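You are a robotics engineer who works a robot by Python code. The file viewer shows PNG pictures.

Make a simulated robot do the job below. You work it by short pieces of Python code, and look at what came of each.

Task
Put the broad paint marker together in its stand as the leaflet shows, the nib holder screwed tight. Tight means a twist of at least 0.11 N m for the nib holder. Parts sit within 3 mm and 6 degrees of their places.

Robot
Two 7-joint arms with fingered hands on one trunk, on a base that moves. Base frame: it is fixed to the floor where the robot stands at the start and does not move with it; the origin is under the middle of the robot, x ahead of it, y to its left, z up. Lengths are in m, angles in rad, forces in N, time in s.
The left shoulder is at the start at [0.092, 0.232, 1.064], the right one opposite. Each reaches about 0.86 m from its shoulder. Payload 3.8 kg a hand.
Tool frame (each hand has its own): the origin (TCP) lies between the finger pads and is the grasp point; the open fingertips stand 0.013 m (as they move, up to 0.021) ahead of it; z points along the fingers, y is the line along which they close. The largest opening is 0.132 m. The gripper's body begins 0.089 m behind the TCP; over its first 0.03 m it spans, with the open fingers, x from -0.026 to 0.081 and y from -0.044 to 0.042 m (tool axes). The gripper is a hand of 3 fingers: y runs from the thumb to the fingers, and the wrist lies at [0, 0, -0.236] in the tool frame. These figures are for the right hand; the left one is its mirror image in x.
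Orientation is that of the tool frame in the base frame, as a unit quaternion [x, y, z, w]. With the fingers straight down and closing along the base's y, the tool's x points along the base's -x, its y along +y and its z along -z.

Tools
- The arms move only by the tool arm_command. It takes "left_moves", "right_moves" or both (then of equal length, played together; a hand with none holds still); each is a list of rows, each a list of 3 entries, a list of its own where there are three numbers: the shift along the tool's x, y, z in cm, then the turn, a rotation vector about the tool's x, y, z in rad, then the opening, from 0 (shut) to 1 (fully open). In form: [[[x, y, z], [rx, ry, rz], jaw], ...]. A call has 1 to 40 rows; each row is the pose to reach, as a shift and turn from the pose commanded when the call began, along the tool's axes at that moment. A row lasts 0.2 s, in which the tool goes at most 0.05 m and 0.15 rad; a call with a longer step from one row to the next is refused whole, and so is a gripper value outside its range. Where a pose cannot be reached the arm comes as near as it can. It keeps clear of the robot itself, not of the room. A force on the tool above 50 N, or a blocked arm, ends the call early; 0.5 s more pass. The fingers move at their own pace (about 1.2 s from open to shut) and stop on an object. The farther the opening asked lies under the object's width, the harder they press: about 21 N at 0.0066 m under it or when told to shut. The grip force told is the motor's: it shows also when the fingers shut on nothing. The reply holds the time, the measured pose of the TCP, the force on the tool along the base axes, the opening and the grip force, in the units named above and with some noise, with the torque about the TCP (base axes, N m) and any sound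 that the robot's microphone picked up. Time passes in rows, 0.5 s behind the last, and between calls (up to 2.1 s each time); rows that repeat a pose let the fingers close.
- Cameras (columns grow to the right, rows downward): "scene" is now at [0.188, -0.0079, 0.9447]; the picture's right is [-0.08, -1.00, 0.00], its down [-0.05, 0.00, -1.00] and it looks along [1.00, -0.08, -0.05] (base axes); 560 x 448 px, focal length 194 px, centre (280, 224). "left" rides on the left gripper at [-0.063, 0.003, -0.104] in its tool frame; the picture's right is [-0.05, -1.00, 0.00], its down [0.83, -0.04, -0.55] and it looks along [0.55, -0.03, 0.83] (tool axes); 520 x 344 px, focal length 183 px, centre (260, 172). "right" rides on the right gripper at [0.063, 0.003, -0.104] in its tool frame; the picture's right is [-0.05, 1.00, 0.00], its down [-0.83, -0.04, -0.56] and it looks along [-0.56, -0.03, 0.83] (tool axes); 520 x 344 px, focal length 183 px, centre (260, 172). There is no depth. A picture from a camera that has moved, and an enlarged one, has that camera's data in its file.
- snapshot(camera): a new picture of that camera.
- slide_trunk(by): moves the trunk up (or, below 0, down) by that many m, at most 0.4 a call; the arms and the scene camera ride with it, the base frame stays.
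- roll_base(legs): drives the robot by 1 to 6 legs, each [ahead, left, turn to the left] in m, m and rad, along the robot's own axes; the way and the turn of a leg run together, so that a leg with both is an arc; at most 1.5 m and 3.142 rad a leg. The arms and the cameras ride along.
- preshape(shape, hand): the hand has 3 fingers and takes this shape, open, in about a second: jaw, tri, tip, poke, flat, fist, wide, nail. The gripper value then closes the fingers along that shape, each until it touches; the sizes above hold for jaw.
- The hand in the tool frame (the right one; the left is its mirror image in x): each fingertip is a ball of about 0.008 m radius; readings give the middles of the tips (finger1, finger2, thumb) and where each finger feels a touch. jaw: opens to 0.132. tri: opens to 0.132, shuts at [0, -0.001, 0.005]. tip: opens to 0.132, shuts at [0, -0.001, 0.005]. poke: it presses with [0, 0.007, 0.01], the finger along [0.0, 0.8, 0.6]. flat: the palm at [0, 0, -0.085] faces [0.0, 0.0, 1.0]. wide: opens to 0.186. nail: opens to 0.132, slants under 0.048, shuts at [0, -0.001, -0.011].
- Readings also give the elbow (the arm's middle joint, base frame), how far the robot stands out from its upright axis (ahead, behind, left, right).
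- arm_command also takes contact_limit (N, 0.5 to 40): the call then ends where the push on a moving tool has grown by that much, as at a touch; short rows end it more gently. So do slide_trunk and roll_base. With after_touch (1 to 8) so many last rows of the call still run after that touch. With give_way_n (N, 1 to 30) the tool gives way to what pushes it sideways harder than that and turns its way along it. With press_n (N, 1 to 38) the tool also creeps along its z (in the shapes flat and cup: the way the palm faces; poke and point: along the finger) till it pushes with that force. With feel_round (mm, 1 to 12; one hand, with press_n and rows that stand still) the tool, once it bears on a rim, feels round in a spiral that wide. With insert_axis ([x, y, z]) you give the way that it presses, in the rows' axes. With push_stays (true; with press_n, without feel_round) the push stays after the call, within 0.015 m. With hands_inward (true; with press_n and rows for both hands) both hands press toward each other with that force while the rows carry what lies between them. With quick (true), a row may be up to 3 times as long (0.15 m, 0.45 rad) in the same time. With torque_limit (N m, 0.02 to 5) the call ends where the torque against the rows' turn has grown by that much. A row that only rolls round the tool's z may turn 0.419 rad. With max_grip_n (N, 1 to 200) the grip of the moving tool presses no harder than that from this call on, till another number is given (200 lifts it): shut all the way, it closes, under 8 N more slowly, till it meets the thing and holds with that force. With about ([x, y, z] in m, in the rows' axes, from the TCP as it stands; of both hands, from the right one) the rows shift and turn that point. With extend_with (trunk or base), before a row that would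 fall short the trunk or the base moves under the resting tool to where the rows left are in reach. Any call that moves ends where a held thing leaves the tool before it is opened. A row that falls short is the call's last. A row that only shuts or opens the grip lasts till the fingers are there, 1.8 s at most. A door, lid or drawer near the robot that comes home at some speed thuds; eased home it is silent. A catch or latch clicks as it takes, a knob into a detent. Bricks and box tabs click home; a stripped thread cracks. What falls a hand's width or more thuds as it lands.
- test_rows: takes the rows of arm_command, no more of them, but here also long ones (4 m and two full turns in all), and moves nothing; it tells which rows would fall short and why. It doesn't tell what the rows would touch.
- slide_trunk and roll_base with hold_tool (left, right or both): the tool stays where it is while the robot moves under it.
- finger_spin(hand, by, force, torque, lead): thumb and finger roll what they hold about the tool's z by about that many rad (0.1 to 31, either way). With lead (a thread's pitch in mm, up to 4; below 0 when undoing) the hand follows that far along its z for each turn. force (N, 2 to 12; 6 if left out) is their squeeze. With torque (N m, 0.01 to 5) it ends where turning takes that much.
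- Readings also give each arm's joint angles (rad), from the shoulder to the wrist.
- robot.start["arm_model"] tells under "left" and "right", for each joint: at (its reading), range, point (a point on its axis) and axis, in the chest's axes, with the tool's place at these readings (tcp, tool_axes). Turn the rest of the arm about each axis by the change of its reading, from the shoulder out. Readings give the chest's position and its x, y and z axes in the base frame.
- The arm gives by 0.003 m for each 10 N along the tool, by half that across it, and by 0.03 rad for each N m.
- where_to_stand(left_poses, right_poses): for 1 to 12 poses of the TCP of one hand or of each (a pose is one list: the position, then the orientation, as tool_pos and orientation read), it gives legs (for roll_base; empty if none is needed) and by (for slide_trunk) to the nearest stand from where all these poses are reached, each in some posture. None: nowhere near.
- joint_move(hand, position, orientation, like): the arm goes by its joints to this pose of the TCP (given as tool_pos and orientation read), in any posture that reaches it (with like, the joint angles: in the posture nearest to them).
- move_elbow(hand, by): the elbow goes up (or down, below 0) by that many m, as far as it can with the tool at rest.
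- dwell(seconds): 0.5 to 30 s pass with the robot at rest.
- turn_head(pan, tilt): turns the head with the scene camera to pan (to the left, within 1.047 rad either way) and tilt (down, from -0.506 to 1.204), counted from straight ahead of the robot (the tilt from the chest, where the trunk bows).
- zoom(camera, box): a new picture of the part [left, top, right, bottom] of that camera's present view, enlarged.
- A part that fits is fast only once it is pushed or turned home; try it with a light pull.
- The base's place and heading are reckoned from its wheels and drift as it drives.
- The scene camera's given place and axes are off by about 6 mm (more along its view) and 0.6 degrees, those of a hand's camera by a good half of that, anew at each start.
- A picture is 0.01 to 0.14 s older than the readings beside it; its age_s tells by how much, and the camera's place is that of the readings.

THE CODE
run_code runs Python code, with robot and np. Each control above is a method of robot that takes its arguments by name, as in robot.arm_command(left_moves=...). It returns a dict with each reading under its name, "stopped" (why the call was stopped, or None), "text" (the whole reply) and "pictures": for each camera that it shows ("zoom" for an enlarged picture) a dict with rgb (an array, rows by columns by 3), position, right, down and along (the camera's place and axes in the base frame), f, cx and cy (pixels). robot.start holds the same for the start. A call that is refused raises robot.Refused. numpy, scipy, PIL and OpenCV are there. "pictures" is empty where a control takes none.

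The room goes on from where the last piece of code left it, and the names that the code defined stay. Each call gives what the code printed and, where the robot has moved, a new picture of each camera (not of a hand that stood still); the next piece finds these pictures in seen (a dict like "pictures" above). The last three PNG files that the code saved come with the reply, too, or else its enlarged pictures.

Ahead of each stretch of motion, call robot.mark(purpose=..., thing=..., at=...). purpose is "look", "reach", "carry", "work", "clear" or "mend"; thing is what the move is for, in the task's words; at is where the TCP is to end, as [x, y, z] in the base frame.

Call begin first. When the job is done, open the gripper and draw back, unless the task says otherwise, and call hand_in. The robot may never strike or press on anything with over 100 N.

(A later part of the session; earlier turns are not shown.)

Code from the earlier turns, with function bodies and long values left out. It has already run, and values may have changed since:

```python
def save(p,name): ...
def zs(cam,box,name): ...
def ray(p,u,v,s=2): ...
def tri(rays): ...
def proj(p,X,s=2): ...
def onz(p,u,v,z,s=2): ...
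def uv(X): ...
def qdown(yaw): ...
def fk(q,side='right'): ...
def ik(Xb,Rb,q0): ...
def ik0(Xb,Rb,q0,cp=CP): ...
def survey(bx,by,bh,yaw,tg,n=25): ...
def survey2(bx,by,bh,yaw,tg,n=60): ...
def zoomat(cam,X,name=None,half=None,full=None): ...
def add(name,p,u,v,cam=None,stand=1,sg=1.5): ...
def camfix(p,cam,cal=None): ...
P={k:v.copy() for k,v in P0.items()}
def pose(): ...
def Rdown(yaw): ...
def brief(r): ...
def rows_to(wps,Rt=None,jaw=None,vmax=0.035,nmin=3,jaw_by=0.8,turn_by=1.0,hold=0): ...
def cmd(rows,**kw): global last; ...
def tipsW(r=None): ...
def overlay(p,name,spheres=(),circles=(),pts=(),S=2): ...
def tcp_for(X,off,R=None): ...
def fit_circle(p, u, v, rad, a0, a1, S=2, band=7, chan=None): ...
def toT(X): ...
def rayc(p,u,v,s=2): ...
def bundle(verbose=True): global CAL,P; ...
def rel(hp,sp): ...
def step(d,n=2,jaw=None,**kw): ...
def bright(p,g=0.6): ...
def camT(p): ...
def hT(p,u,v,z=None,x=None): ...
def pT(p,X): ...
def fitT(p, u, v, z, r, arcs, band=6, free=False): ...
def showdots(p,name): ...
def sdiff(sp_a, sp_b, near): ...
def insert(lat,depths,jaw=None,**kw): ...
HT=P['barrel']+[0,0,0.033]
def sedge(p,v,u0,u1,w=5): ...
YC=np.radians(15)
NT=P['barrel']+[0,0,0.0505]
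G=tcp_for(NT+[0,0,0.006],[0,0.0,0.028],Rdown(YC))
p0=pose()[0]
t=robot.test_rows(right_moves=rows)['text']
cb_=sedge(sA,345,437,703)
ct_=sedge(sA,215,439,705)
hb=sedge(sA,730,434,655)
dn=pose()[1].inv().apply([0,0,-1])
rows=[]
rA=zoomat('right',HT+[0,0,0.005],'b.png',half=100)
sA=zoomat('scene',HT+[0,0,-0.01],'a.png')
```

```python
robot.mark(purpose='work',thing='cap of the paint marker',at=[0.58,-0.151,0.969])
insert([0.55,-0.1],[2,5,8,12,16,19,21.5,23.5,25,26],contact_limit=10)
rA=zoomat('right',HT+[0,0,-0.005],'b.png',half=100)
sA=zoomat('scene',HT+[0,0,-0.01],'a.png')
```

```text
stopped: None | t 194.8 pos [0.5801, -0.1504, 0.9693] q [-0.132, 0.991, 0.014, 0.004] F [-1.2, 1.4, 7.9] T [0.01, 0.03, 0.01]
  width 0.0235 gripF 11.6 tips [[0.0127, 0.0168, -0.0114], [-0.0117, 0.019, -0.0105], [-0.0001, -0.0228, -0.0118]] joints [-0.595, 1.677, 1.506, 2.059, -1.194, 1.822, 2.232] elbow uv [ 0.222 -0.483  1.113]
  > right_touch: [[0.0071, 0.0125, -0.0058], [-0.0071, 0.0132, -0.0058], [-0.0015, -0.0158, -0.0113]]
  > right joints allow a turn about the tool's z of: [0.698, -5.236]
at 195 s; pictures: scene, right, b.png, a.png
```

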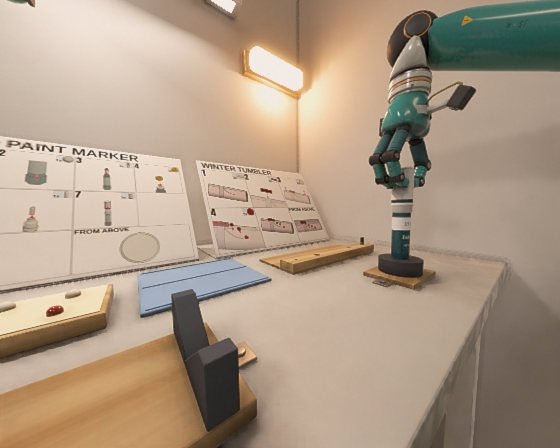

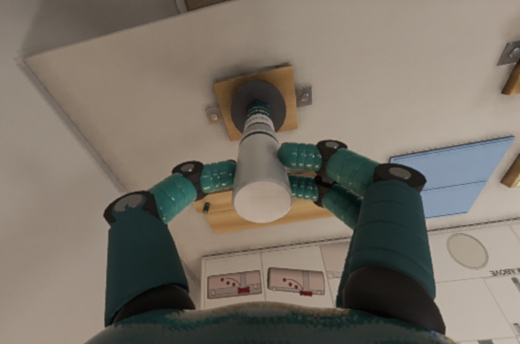

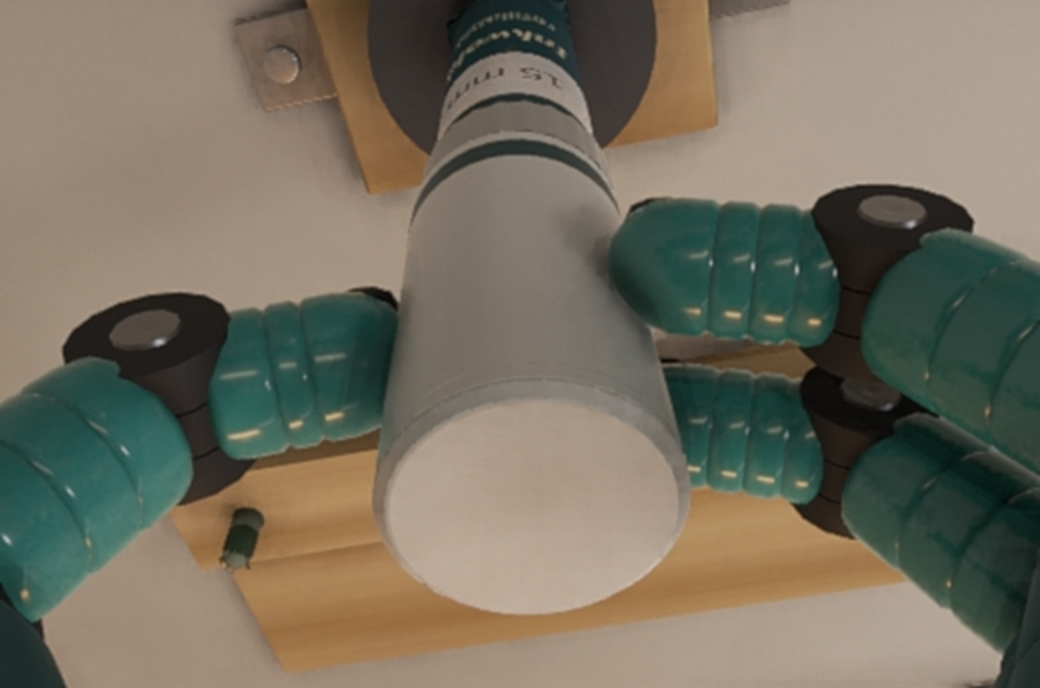

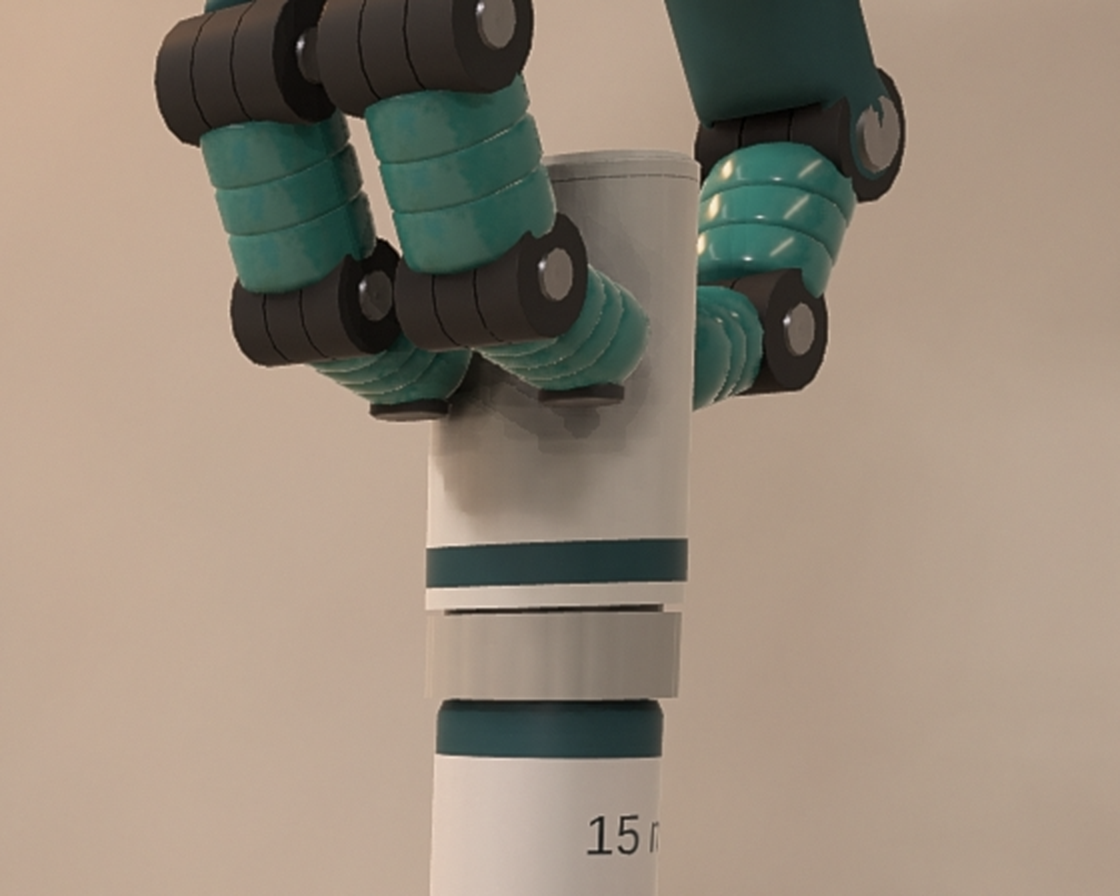

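```python
insert([0,0],[0,0.8,1.6,2.4,3.2],contact_limit=12,max_grip_n=20)
sA=zoomat('scene',HT+[0,0,-0.01],'a.png')
```

```text
stopped: None | t 196.0 pos [0.5795, -0.1502, 0.9688] q [-0.133, 0.991, 0.015, 0.005] F [-0.6, 1.0, 10.2] T [0.1, -0.01, 0.02]
  width 0.0229 gripF 20.3 tips [[0.0127, 0.0168, -0.0114], [-0.0117, 0.019, -0.0105], [0.0006, -0.0216, -0.0114]] joints [-0.595, 1.676, 1.504, 2.065, -1.196, 1.817, 2.232] elbow uv [ 0.222 -0.483  1.113]
  > right_touch: [[0.0067, 0.0117, -0.0059], [-0.0082, 0.0127, -0.0059], [-0.0014, -0.0158, -0.0096]]
  > right joints allow a turn about the tool's z of: [0.698, -5.236]
  > heard: snap
at 196 s; pictures: scene, a.png
```

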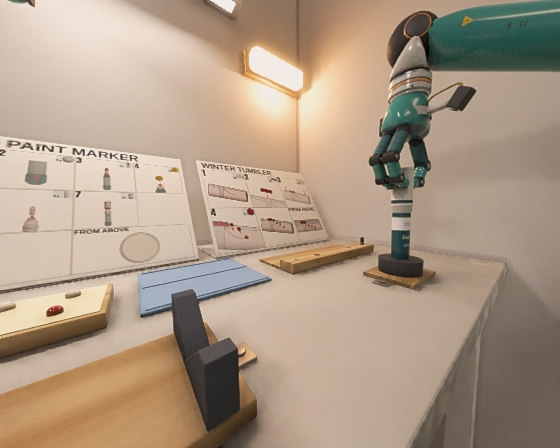

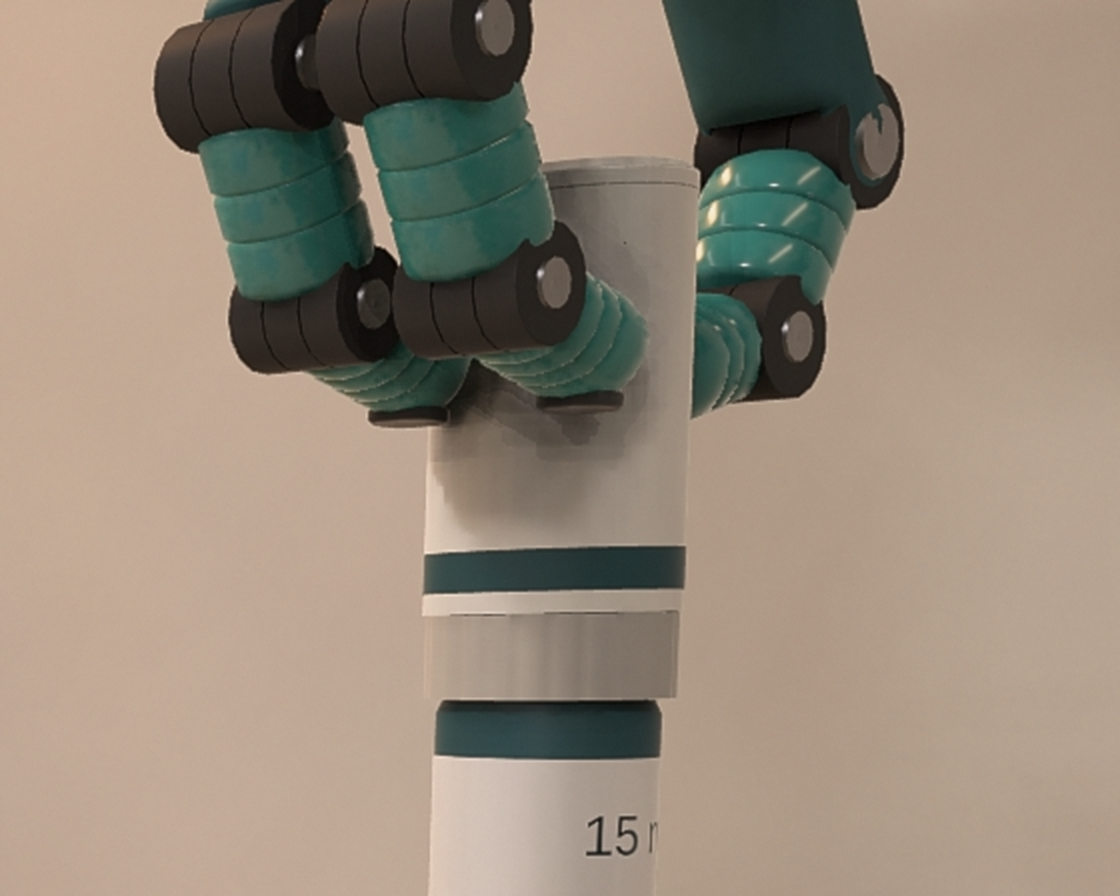

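```python
END=np.array([0.545,-0.045,1.07])
robot.mark(purpose='clear',thing='broad paint marker in its stand',at=[float(x) for x in END])
cmd([[[0,0,-0.25],[0,0,0],0.0],[[0,0,-0.25],[0,0,0],0.046/0.132]],max_grip_n=20)
p0=pose()[0]
rows=rows_to([p0+[0,0,0.035],p0+[-0.002,0.004,0.07],END],Rdown(YC),jaw=1.0,vmax=0.03)
for i,rw in enumerate(rows): rw[2]=float(np.interp(i,[0,3,8],[0.046/0.132,0.046/0.132,1.0]))
t=robot.test_rows(right_moves=rows)['text'];print(len(rows),t)
if t.startswith('every'): cmd(rows)
sA=zoomat('scene',P['barrel']+[0,0,-0.03],'a.png',half=85)
sB=zoomat('scene',P['ring']+[0,0.04,0],'c.png',half=80)
rA=zoomat('right',P['barrel']+[0.02,0,-0.02],'b.png',half=110)
```

```text
stopped: None | t 197.3 pos [0.5804, -0.1496, 0.9665] q [-0.131, 0.991, 0.012, 0.002] F [1.0, 0.2, -0.3] T [-0.02, 0.01, 0.02]
  width 0.0481 gripF 0.1 tips [[0.0123, 0.0314, -0.0113], [-0.0116, 0.0312, -0.0113], [-0.0003, -0.0325, -0.0104]] joints [-0.597, 1.677, 1.501, 2.066, -1.196, 1.817, 2.236] elbow uv [ 0.222 -0.483  1.113]
  > right joints allow a turn about the tool's z of: [0.698, -5.236]
10 right hand would fall short: row 7, 8, 9, 10 (row 7: joint 1, 6 at its end (1 is at the shoulder); short by 0.018 m and 0.0 rad; another posture of the arm reaches the last pose; with extend_with the robot looks for a place from which the rows are in reach)
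right fingertips at the last pose, as now bent (base frame): [[0.525, -0.019, 1.08], [0.548, -0.012, 1.081], [0.553, -0.077, 1.081]]
at 197 s; pictures: scene, right, a.png, c.png, b.png
```

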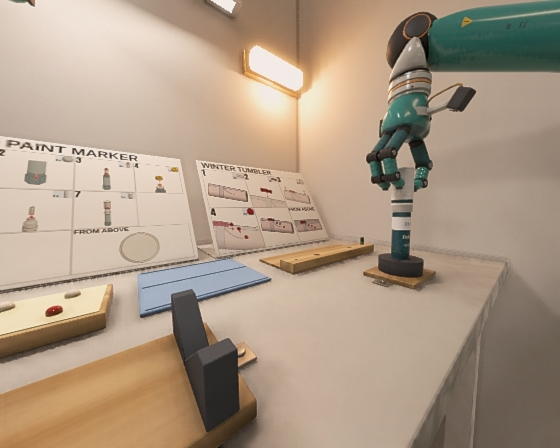

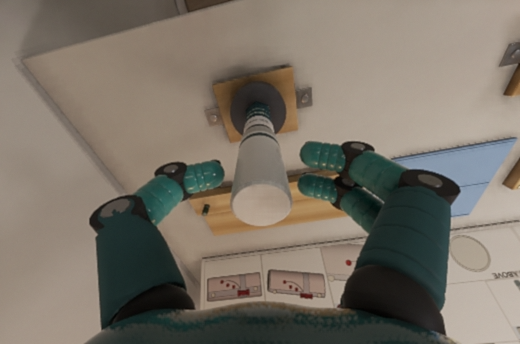

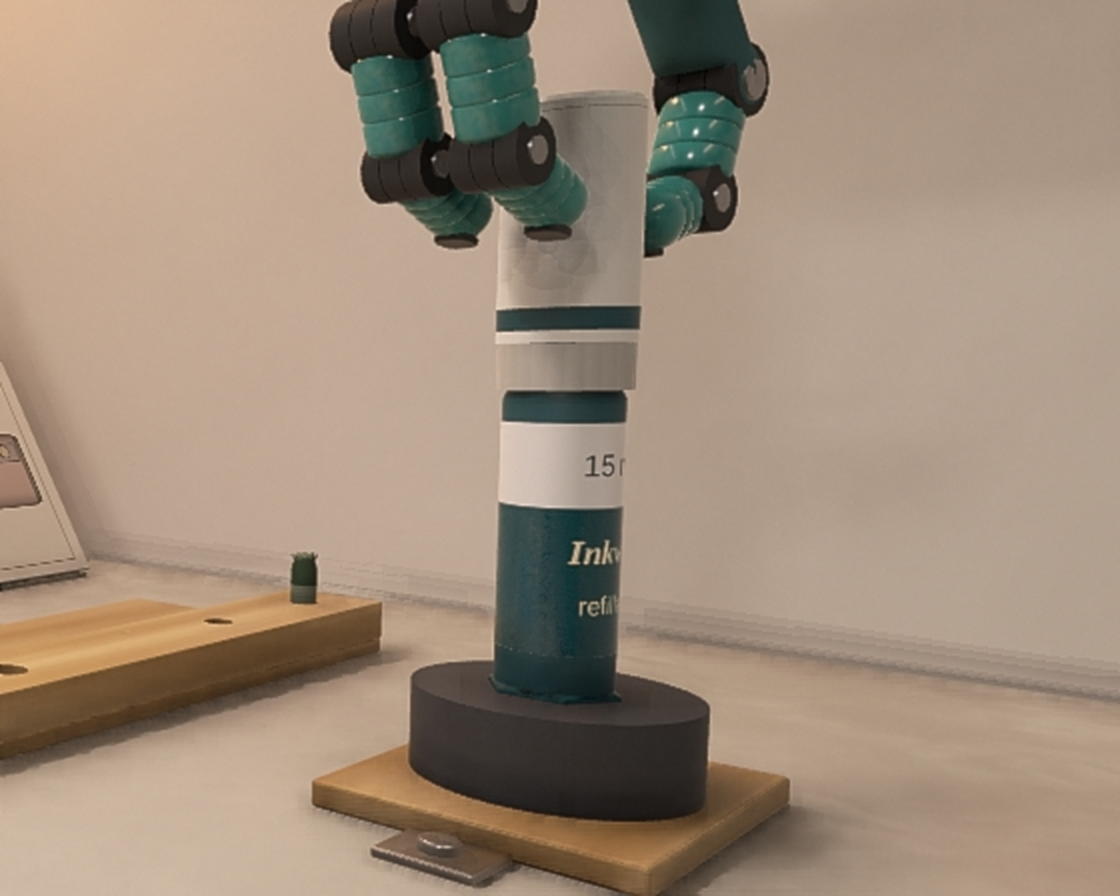

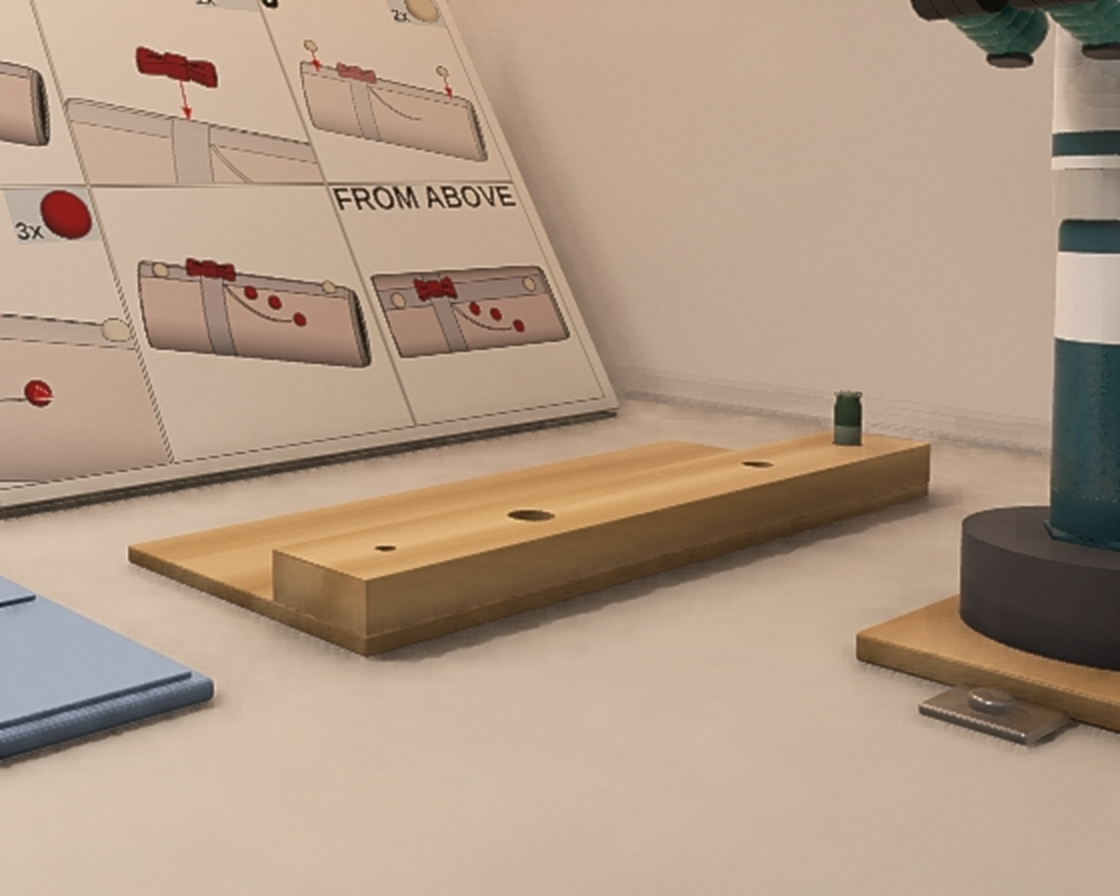

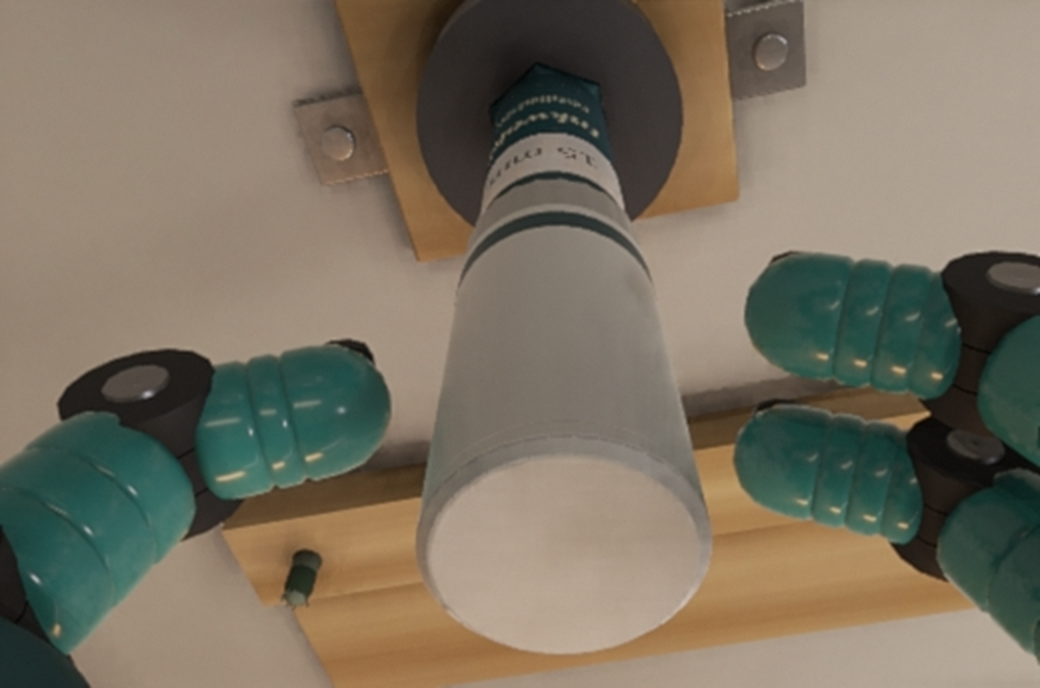

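```python
p0=pose()[0]
for END in ([0.59,0.02,1.04],[0.61,0.01,1.035],[0.62,0.0,1.03]):
    rows=rows_to([p0+[0,0,0.035],p0+[0,0.003,0.062],[p0[0]+0.005,-0.09,END[2]+0.003],END],Rdown(YC),jaw=1.0,vmax=0.03)
    n=len(rows)
    for i,rw in enumerate(rows): rw[2]=float(np.interp(i,[0,n-6,n-3],[0.046/0.132,0.046/0.132,1.0]))
    t=robot.test_rows(right_moves=rows)['text'];print(END,n,t)
    if t.startswith('every'):
        robot.mark(purpose='clear',thing='broad paint marker in its stand',at=END)
        cmd(rows);break
sA=zoomat('scene',P['barrel']+[0,0,-0.03],'a.png',half=85)
rA=zoomat('right',P['barrel']+[0.02,0.03,-0.05],'b.png',half=130)
```

```text
[0.59, 0.02, 1.04] 12 every row is in reach
right fingertips at the last pose, as now bent (base frame): [[0.57, 0.046, 1.051], [0.593, 0.053, 1.051], [0.598, -0.012, 1.051]]
stopped: None | t 200.1 pos [0.5895, 0.021, 1.0405] q [-0.131, 0.991, 0.0, 0.002] F [-0.2, 0.3, -0.4] T [-0.01, 0.0, -0.01]
  width 0.1314 gripF 0.0 tips [[0.0119, 0.074, 0.005], [-0.0122, 0.0737, 0.0045], [0.0001, -0.0748, 0.0044]] joints [-0.531, 2.218, 1.614, 1.864, -1.033, 1.829, 2.618] elbow uv [ 0.362 -0.414  1.188]
  > right joints allow a turn about the tool's z of: [0.349, -5.585]
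at 200 s; pictures: scene, right, a.png, b.png
```

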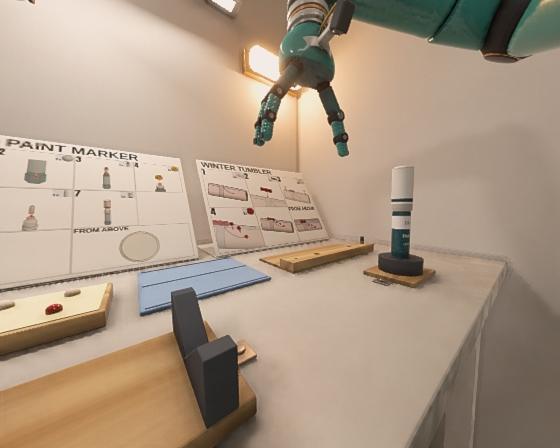

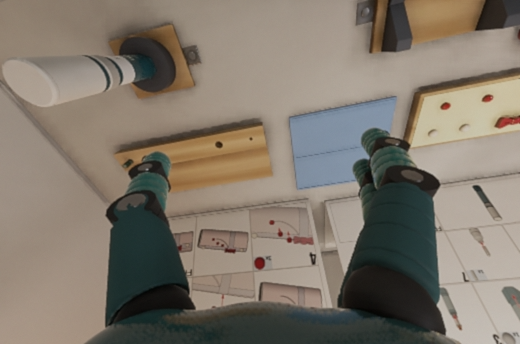

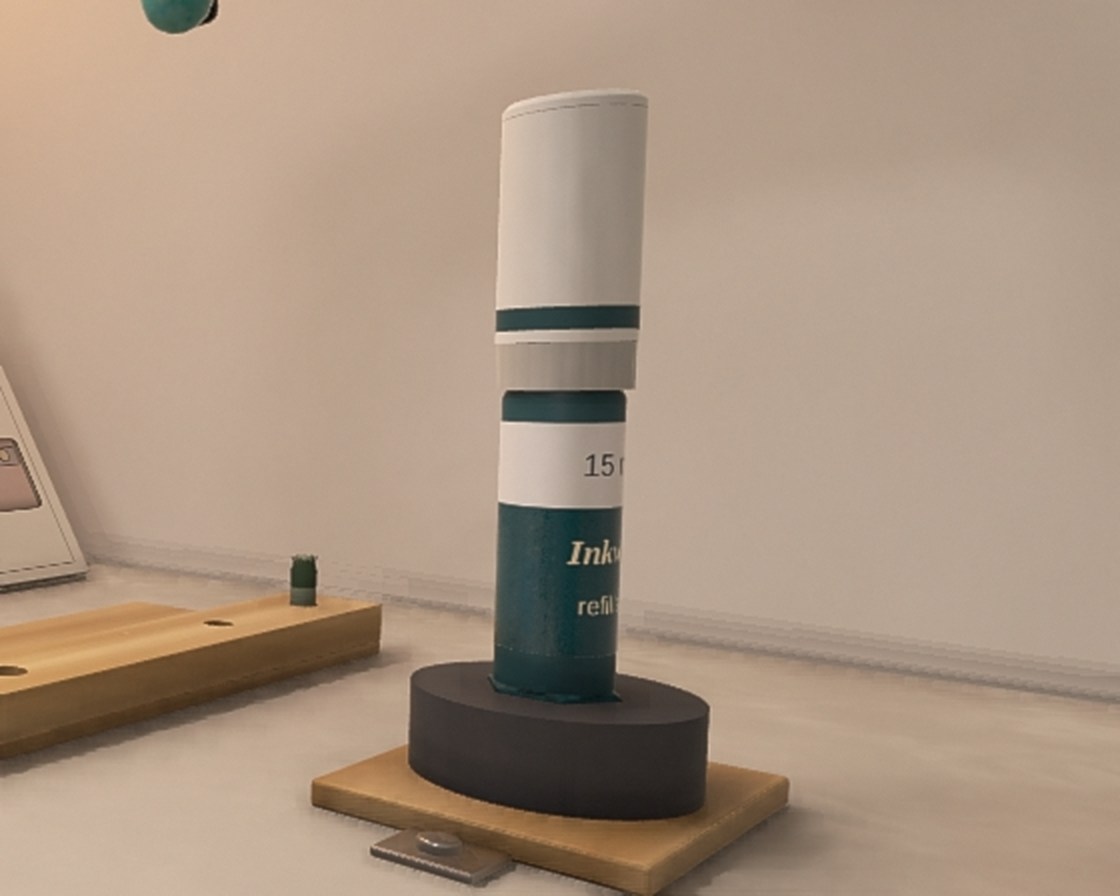

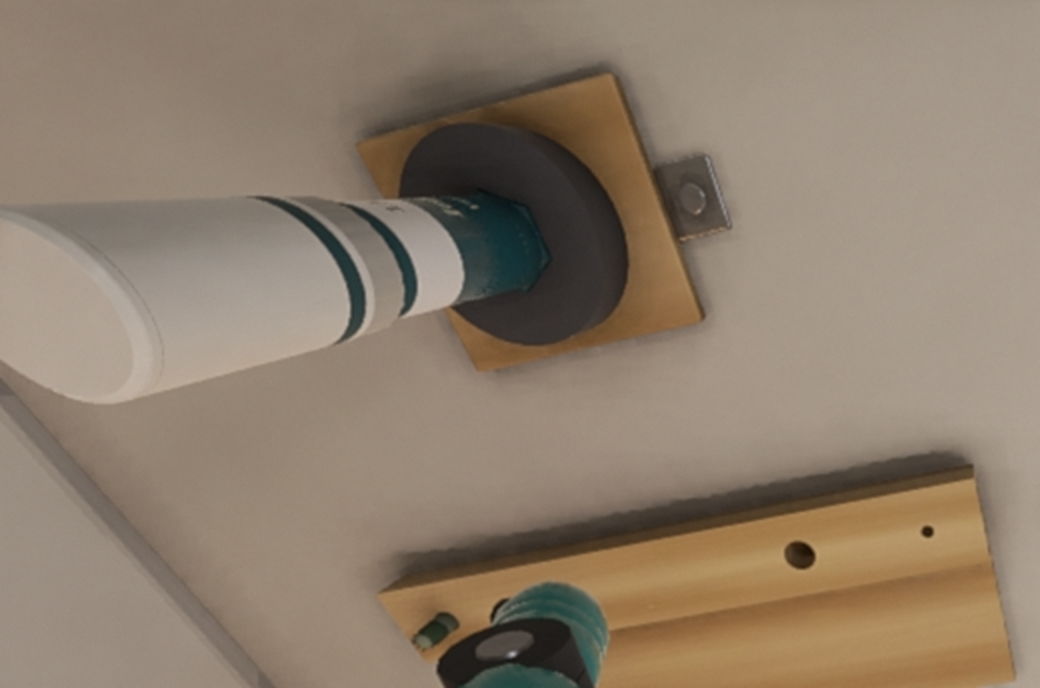

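Request:
hand_in()

```text
Handed in.
```

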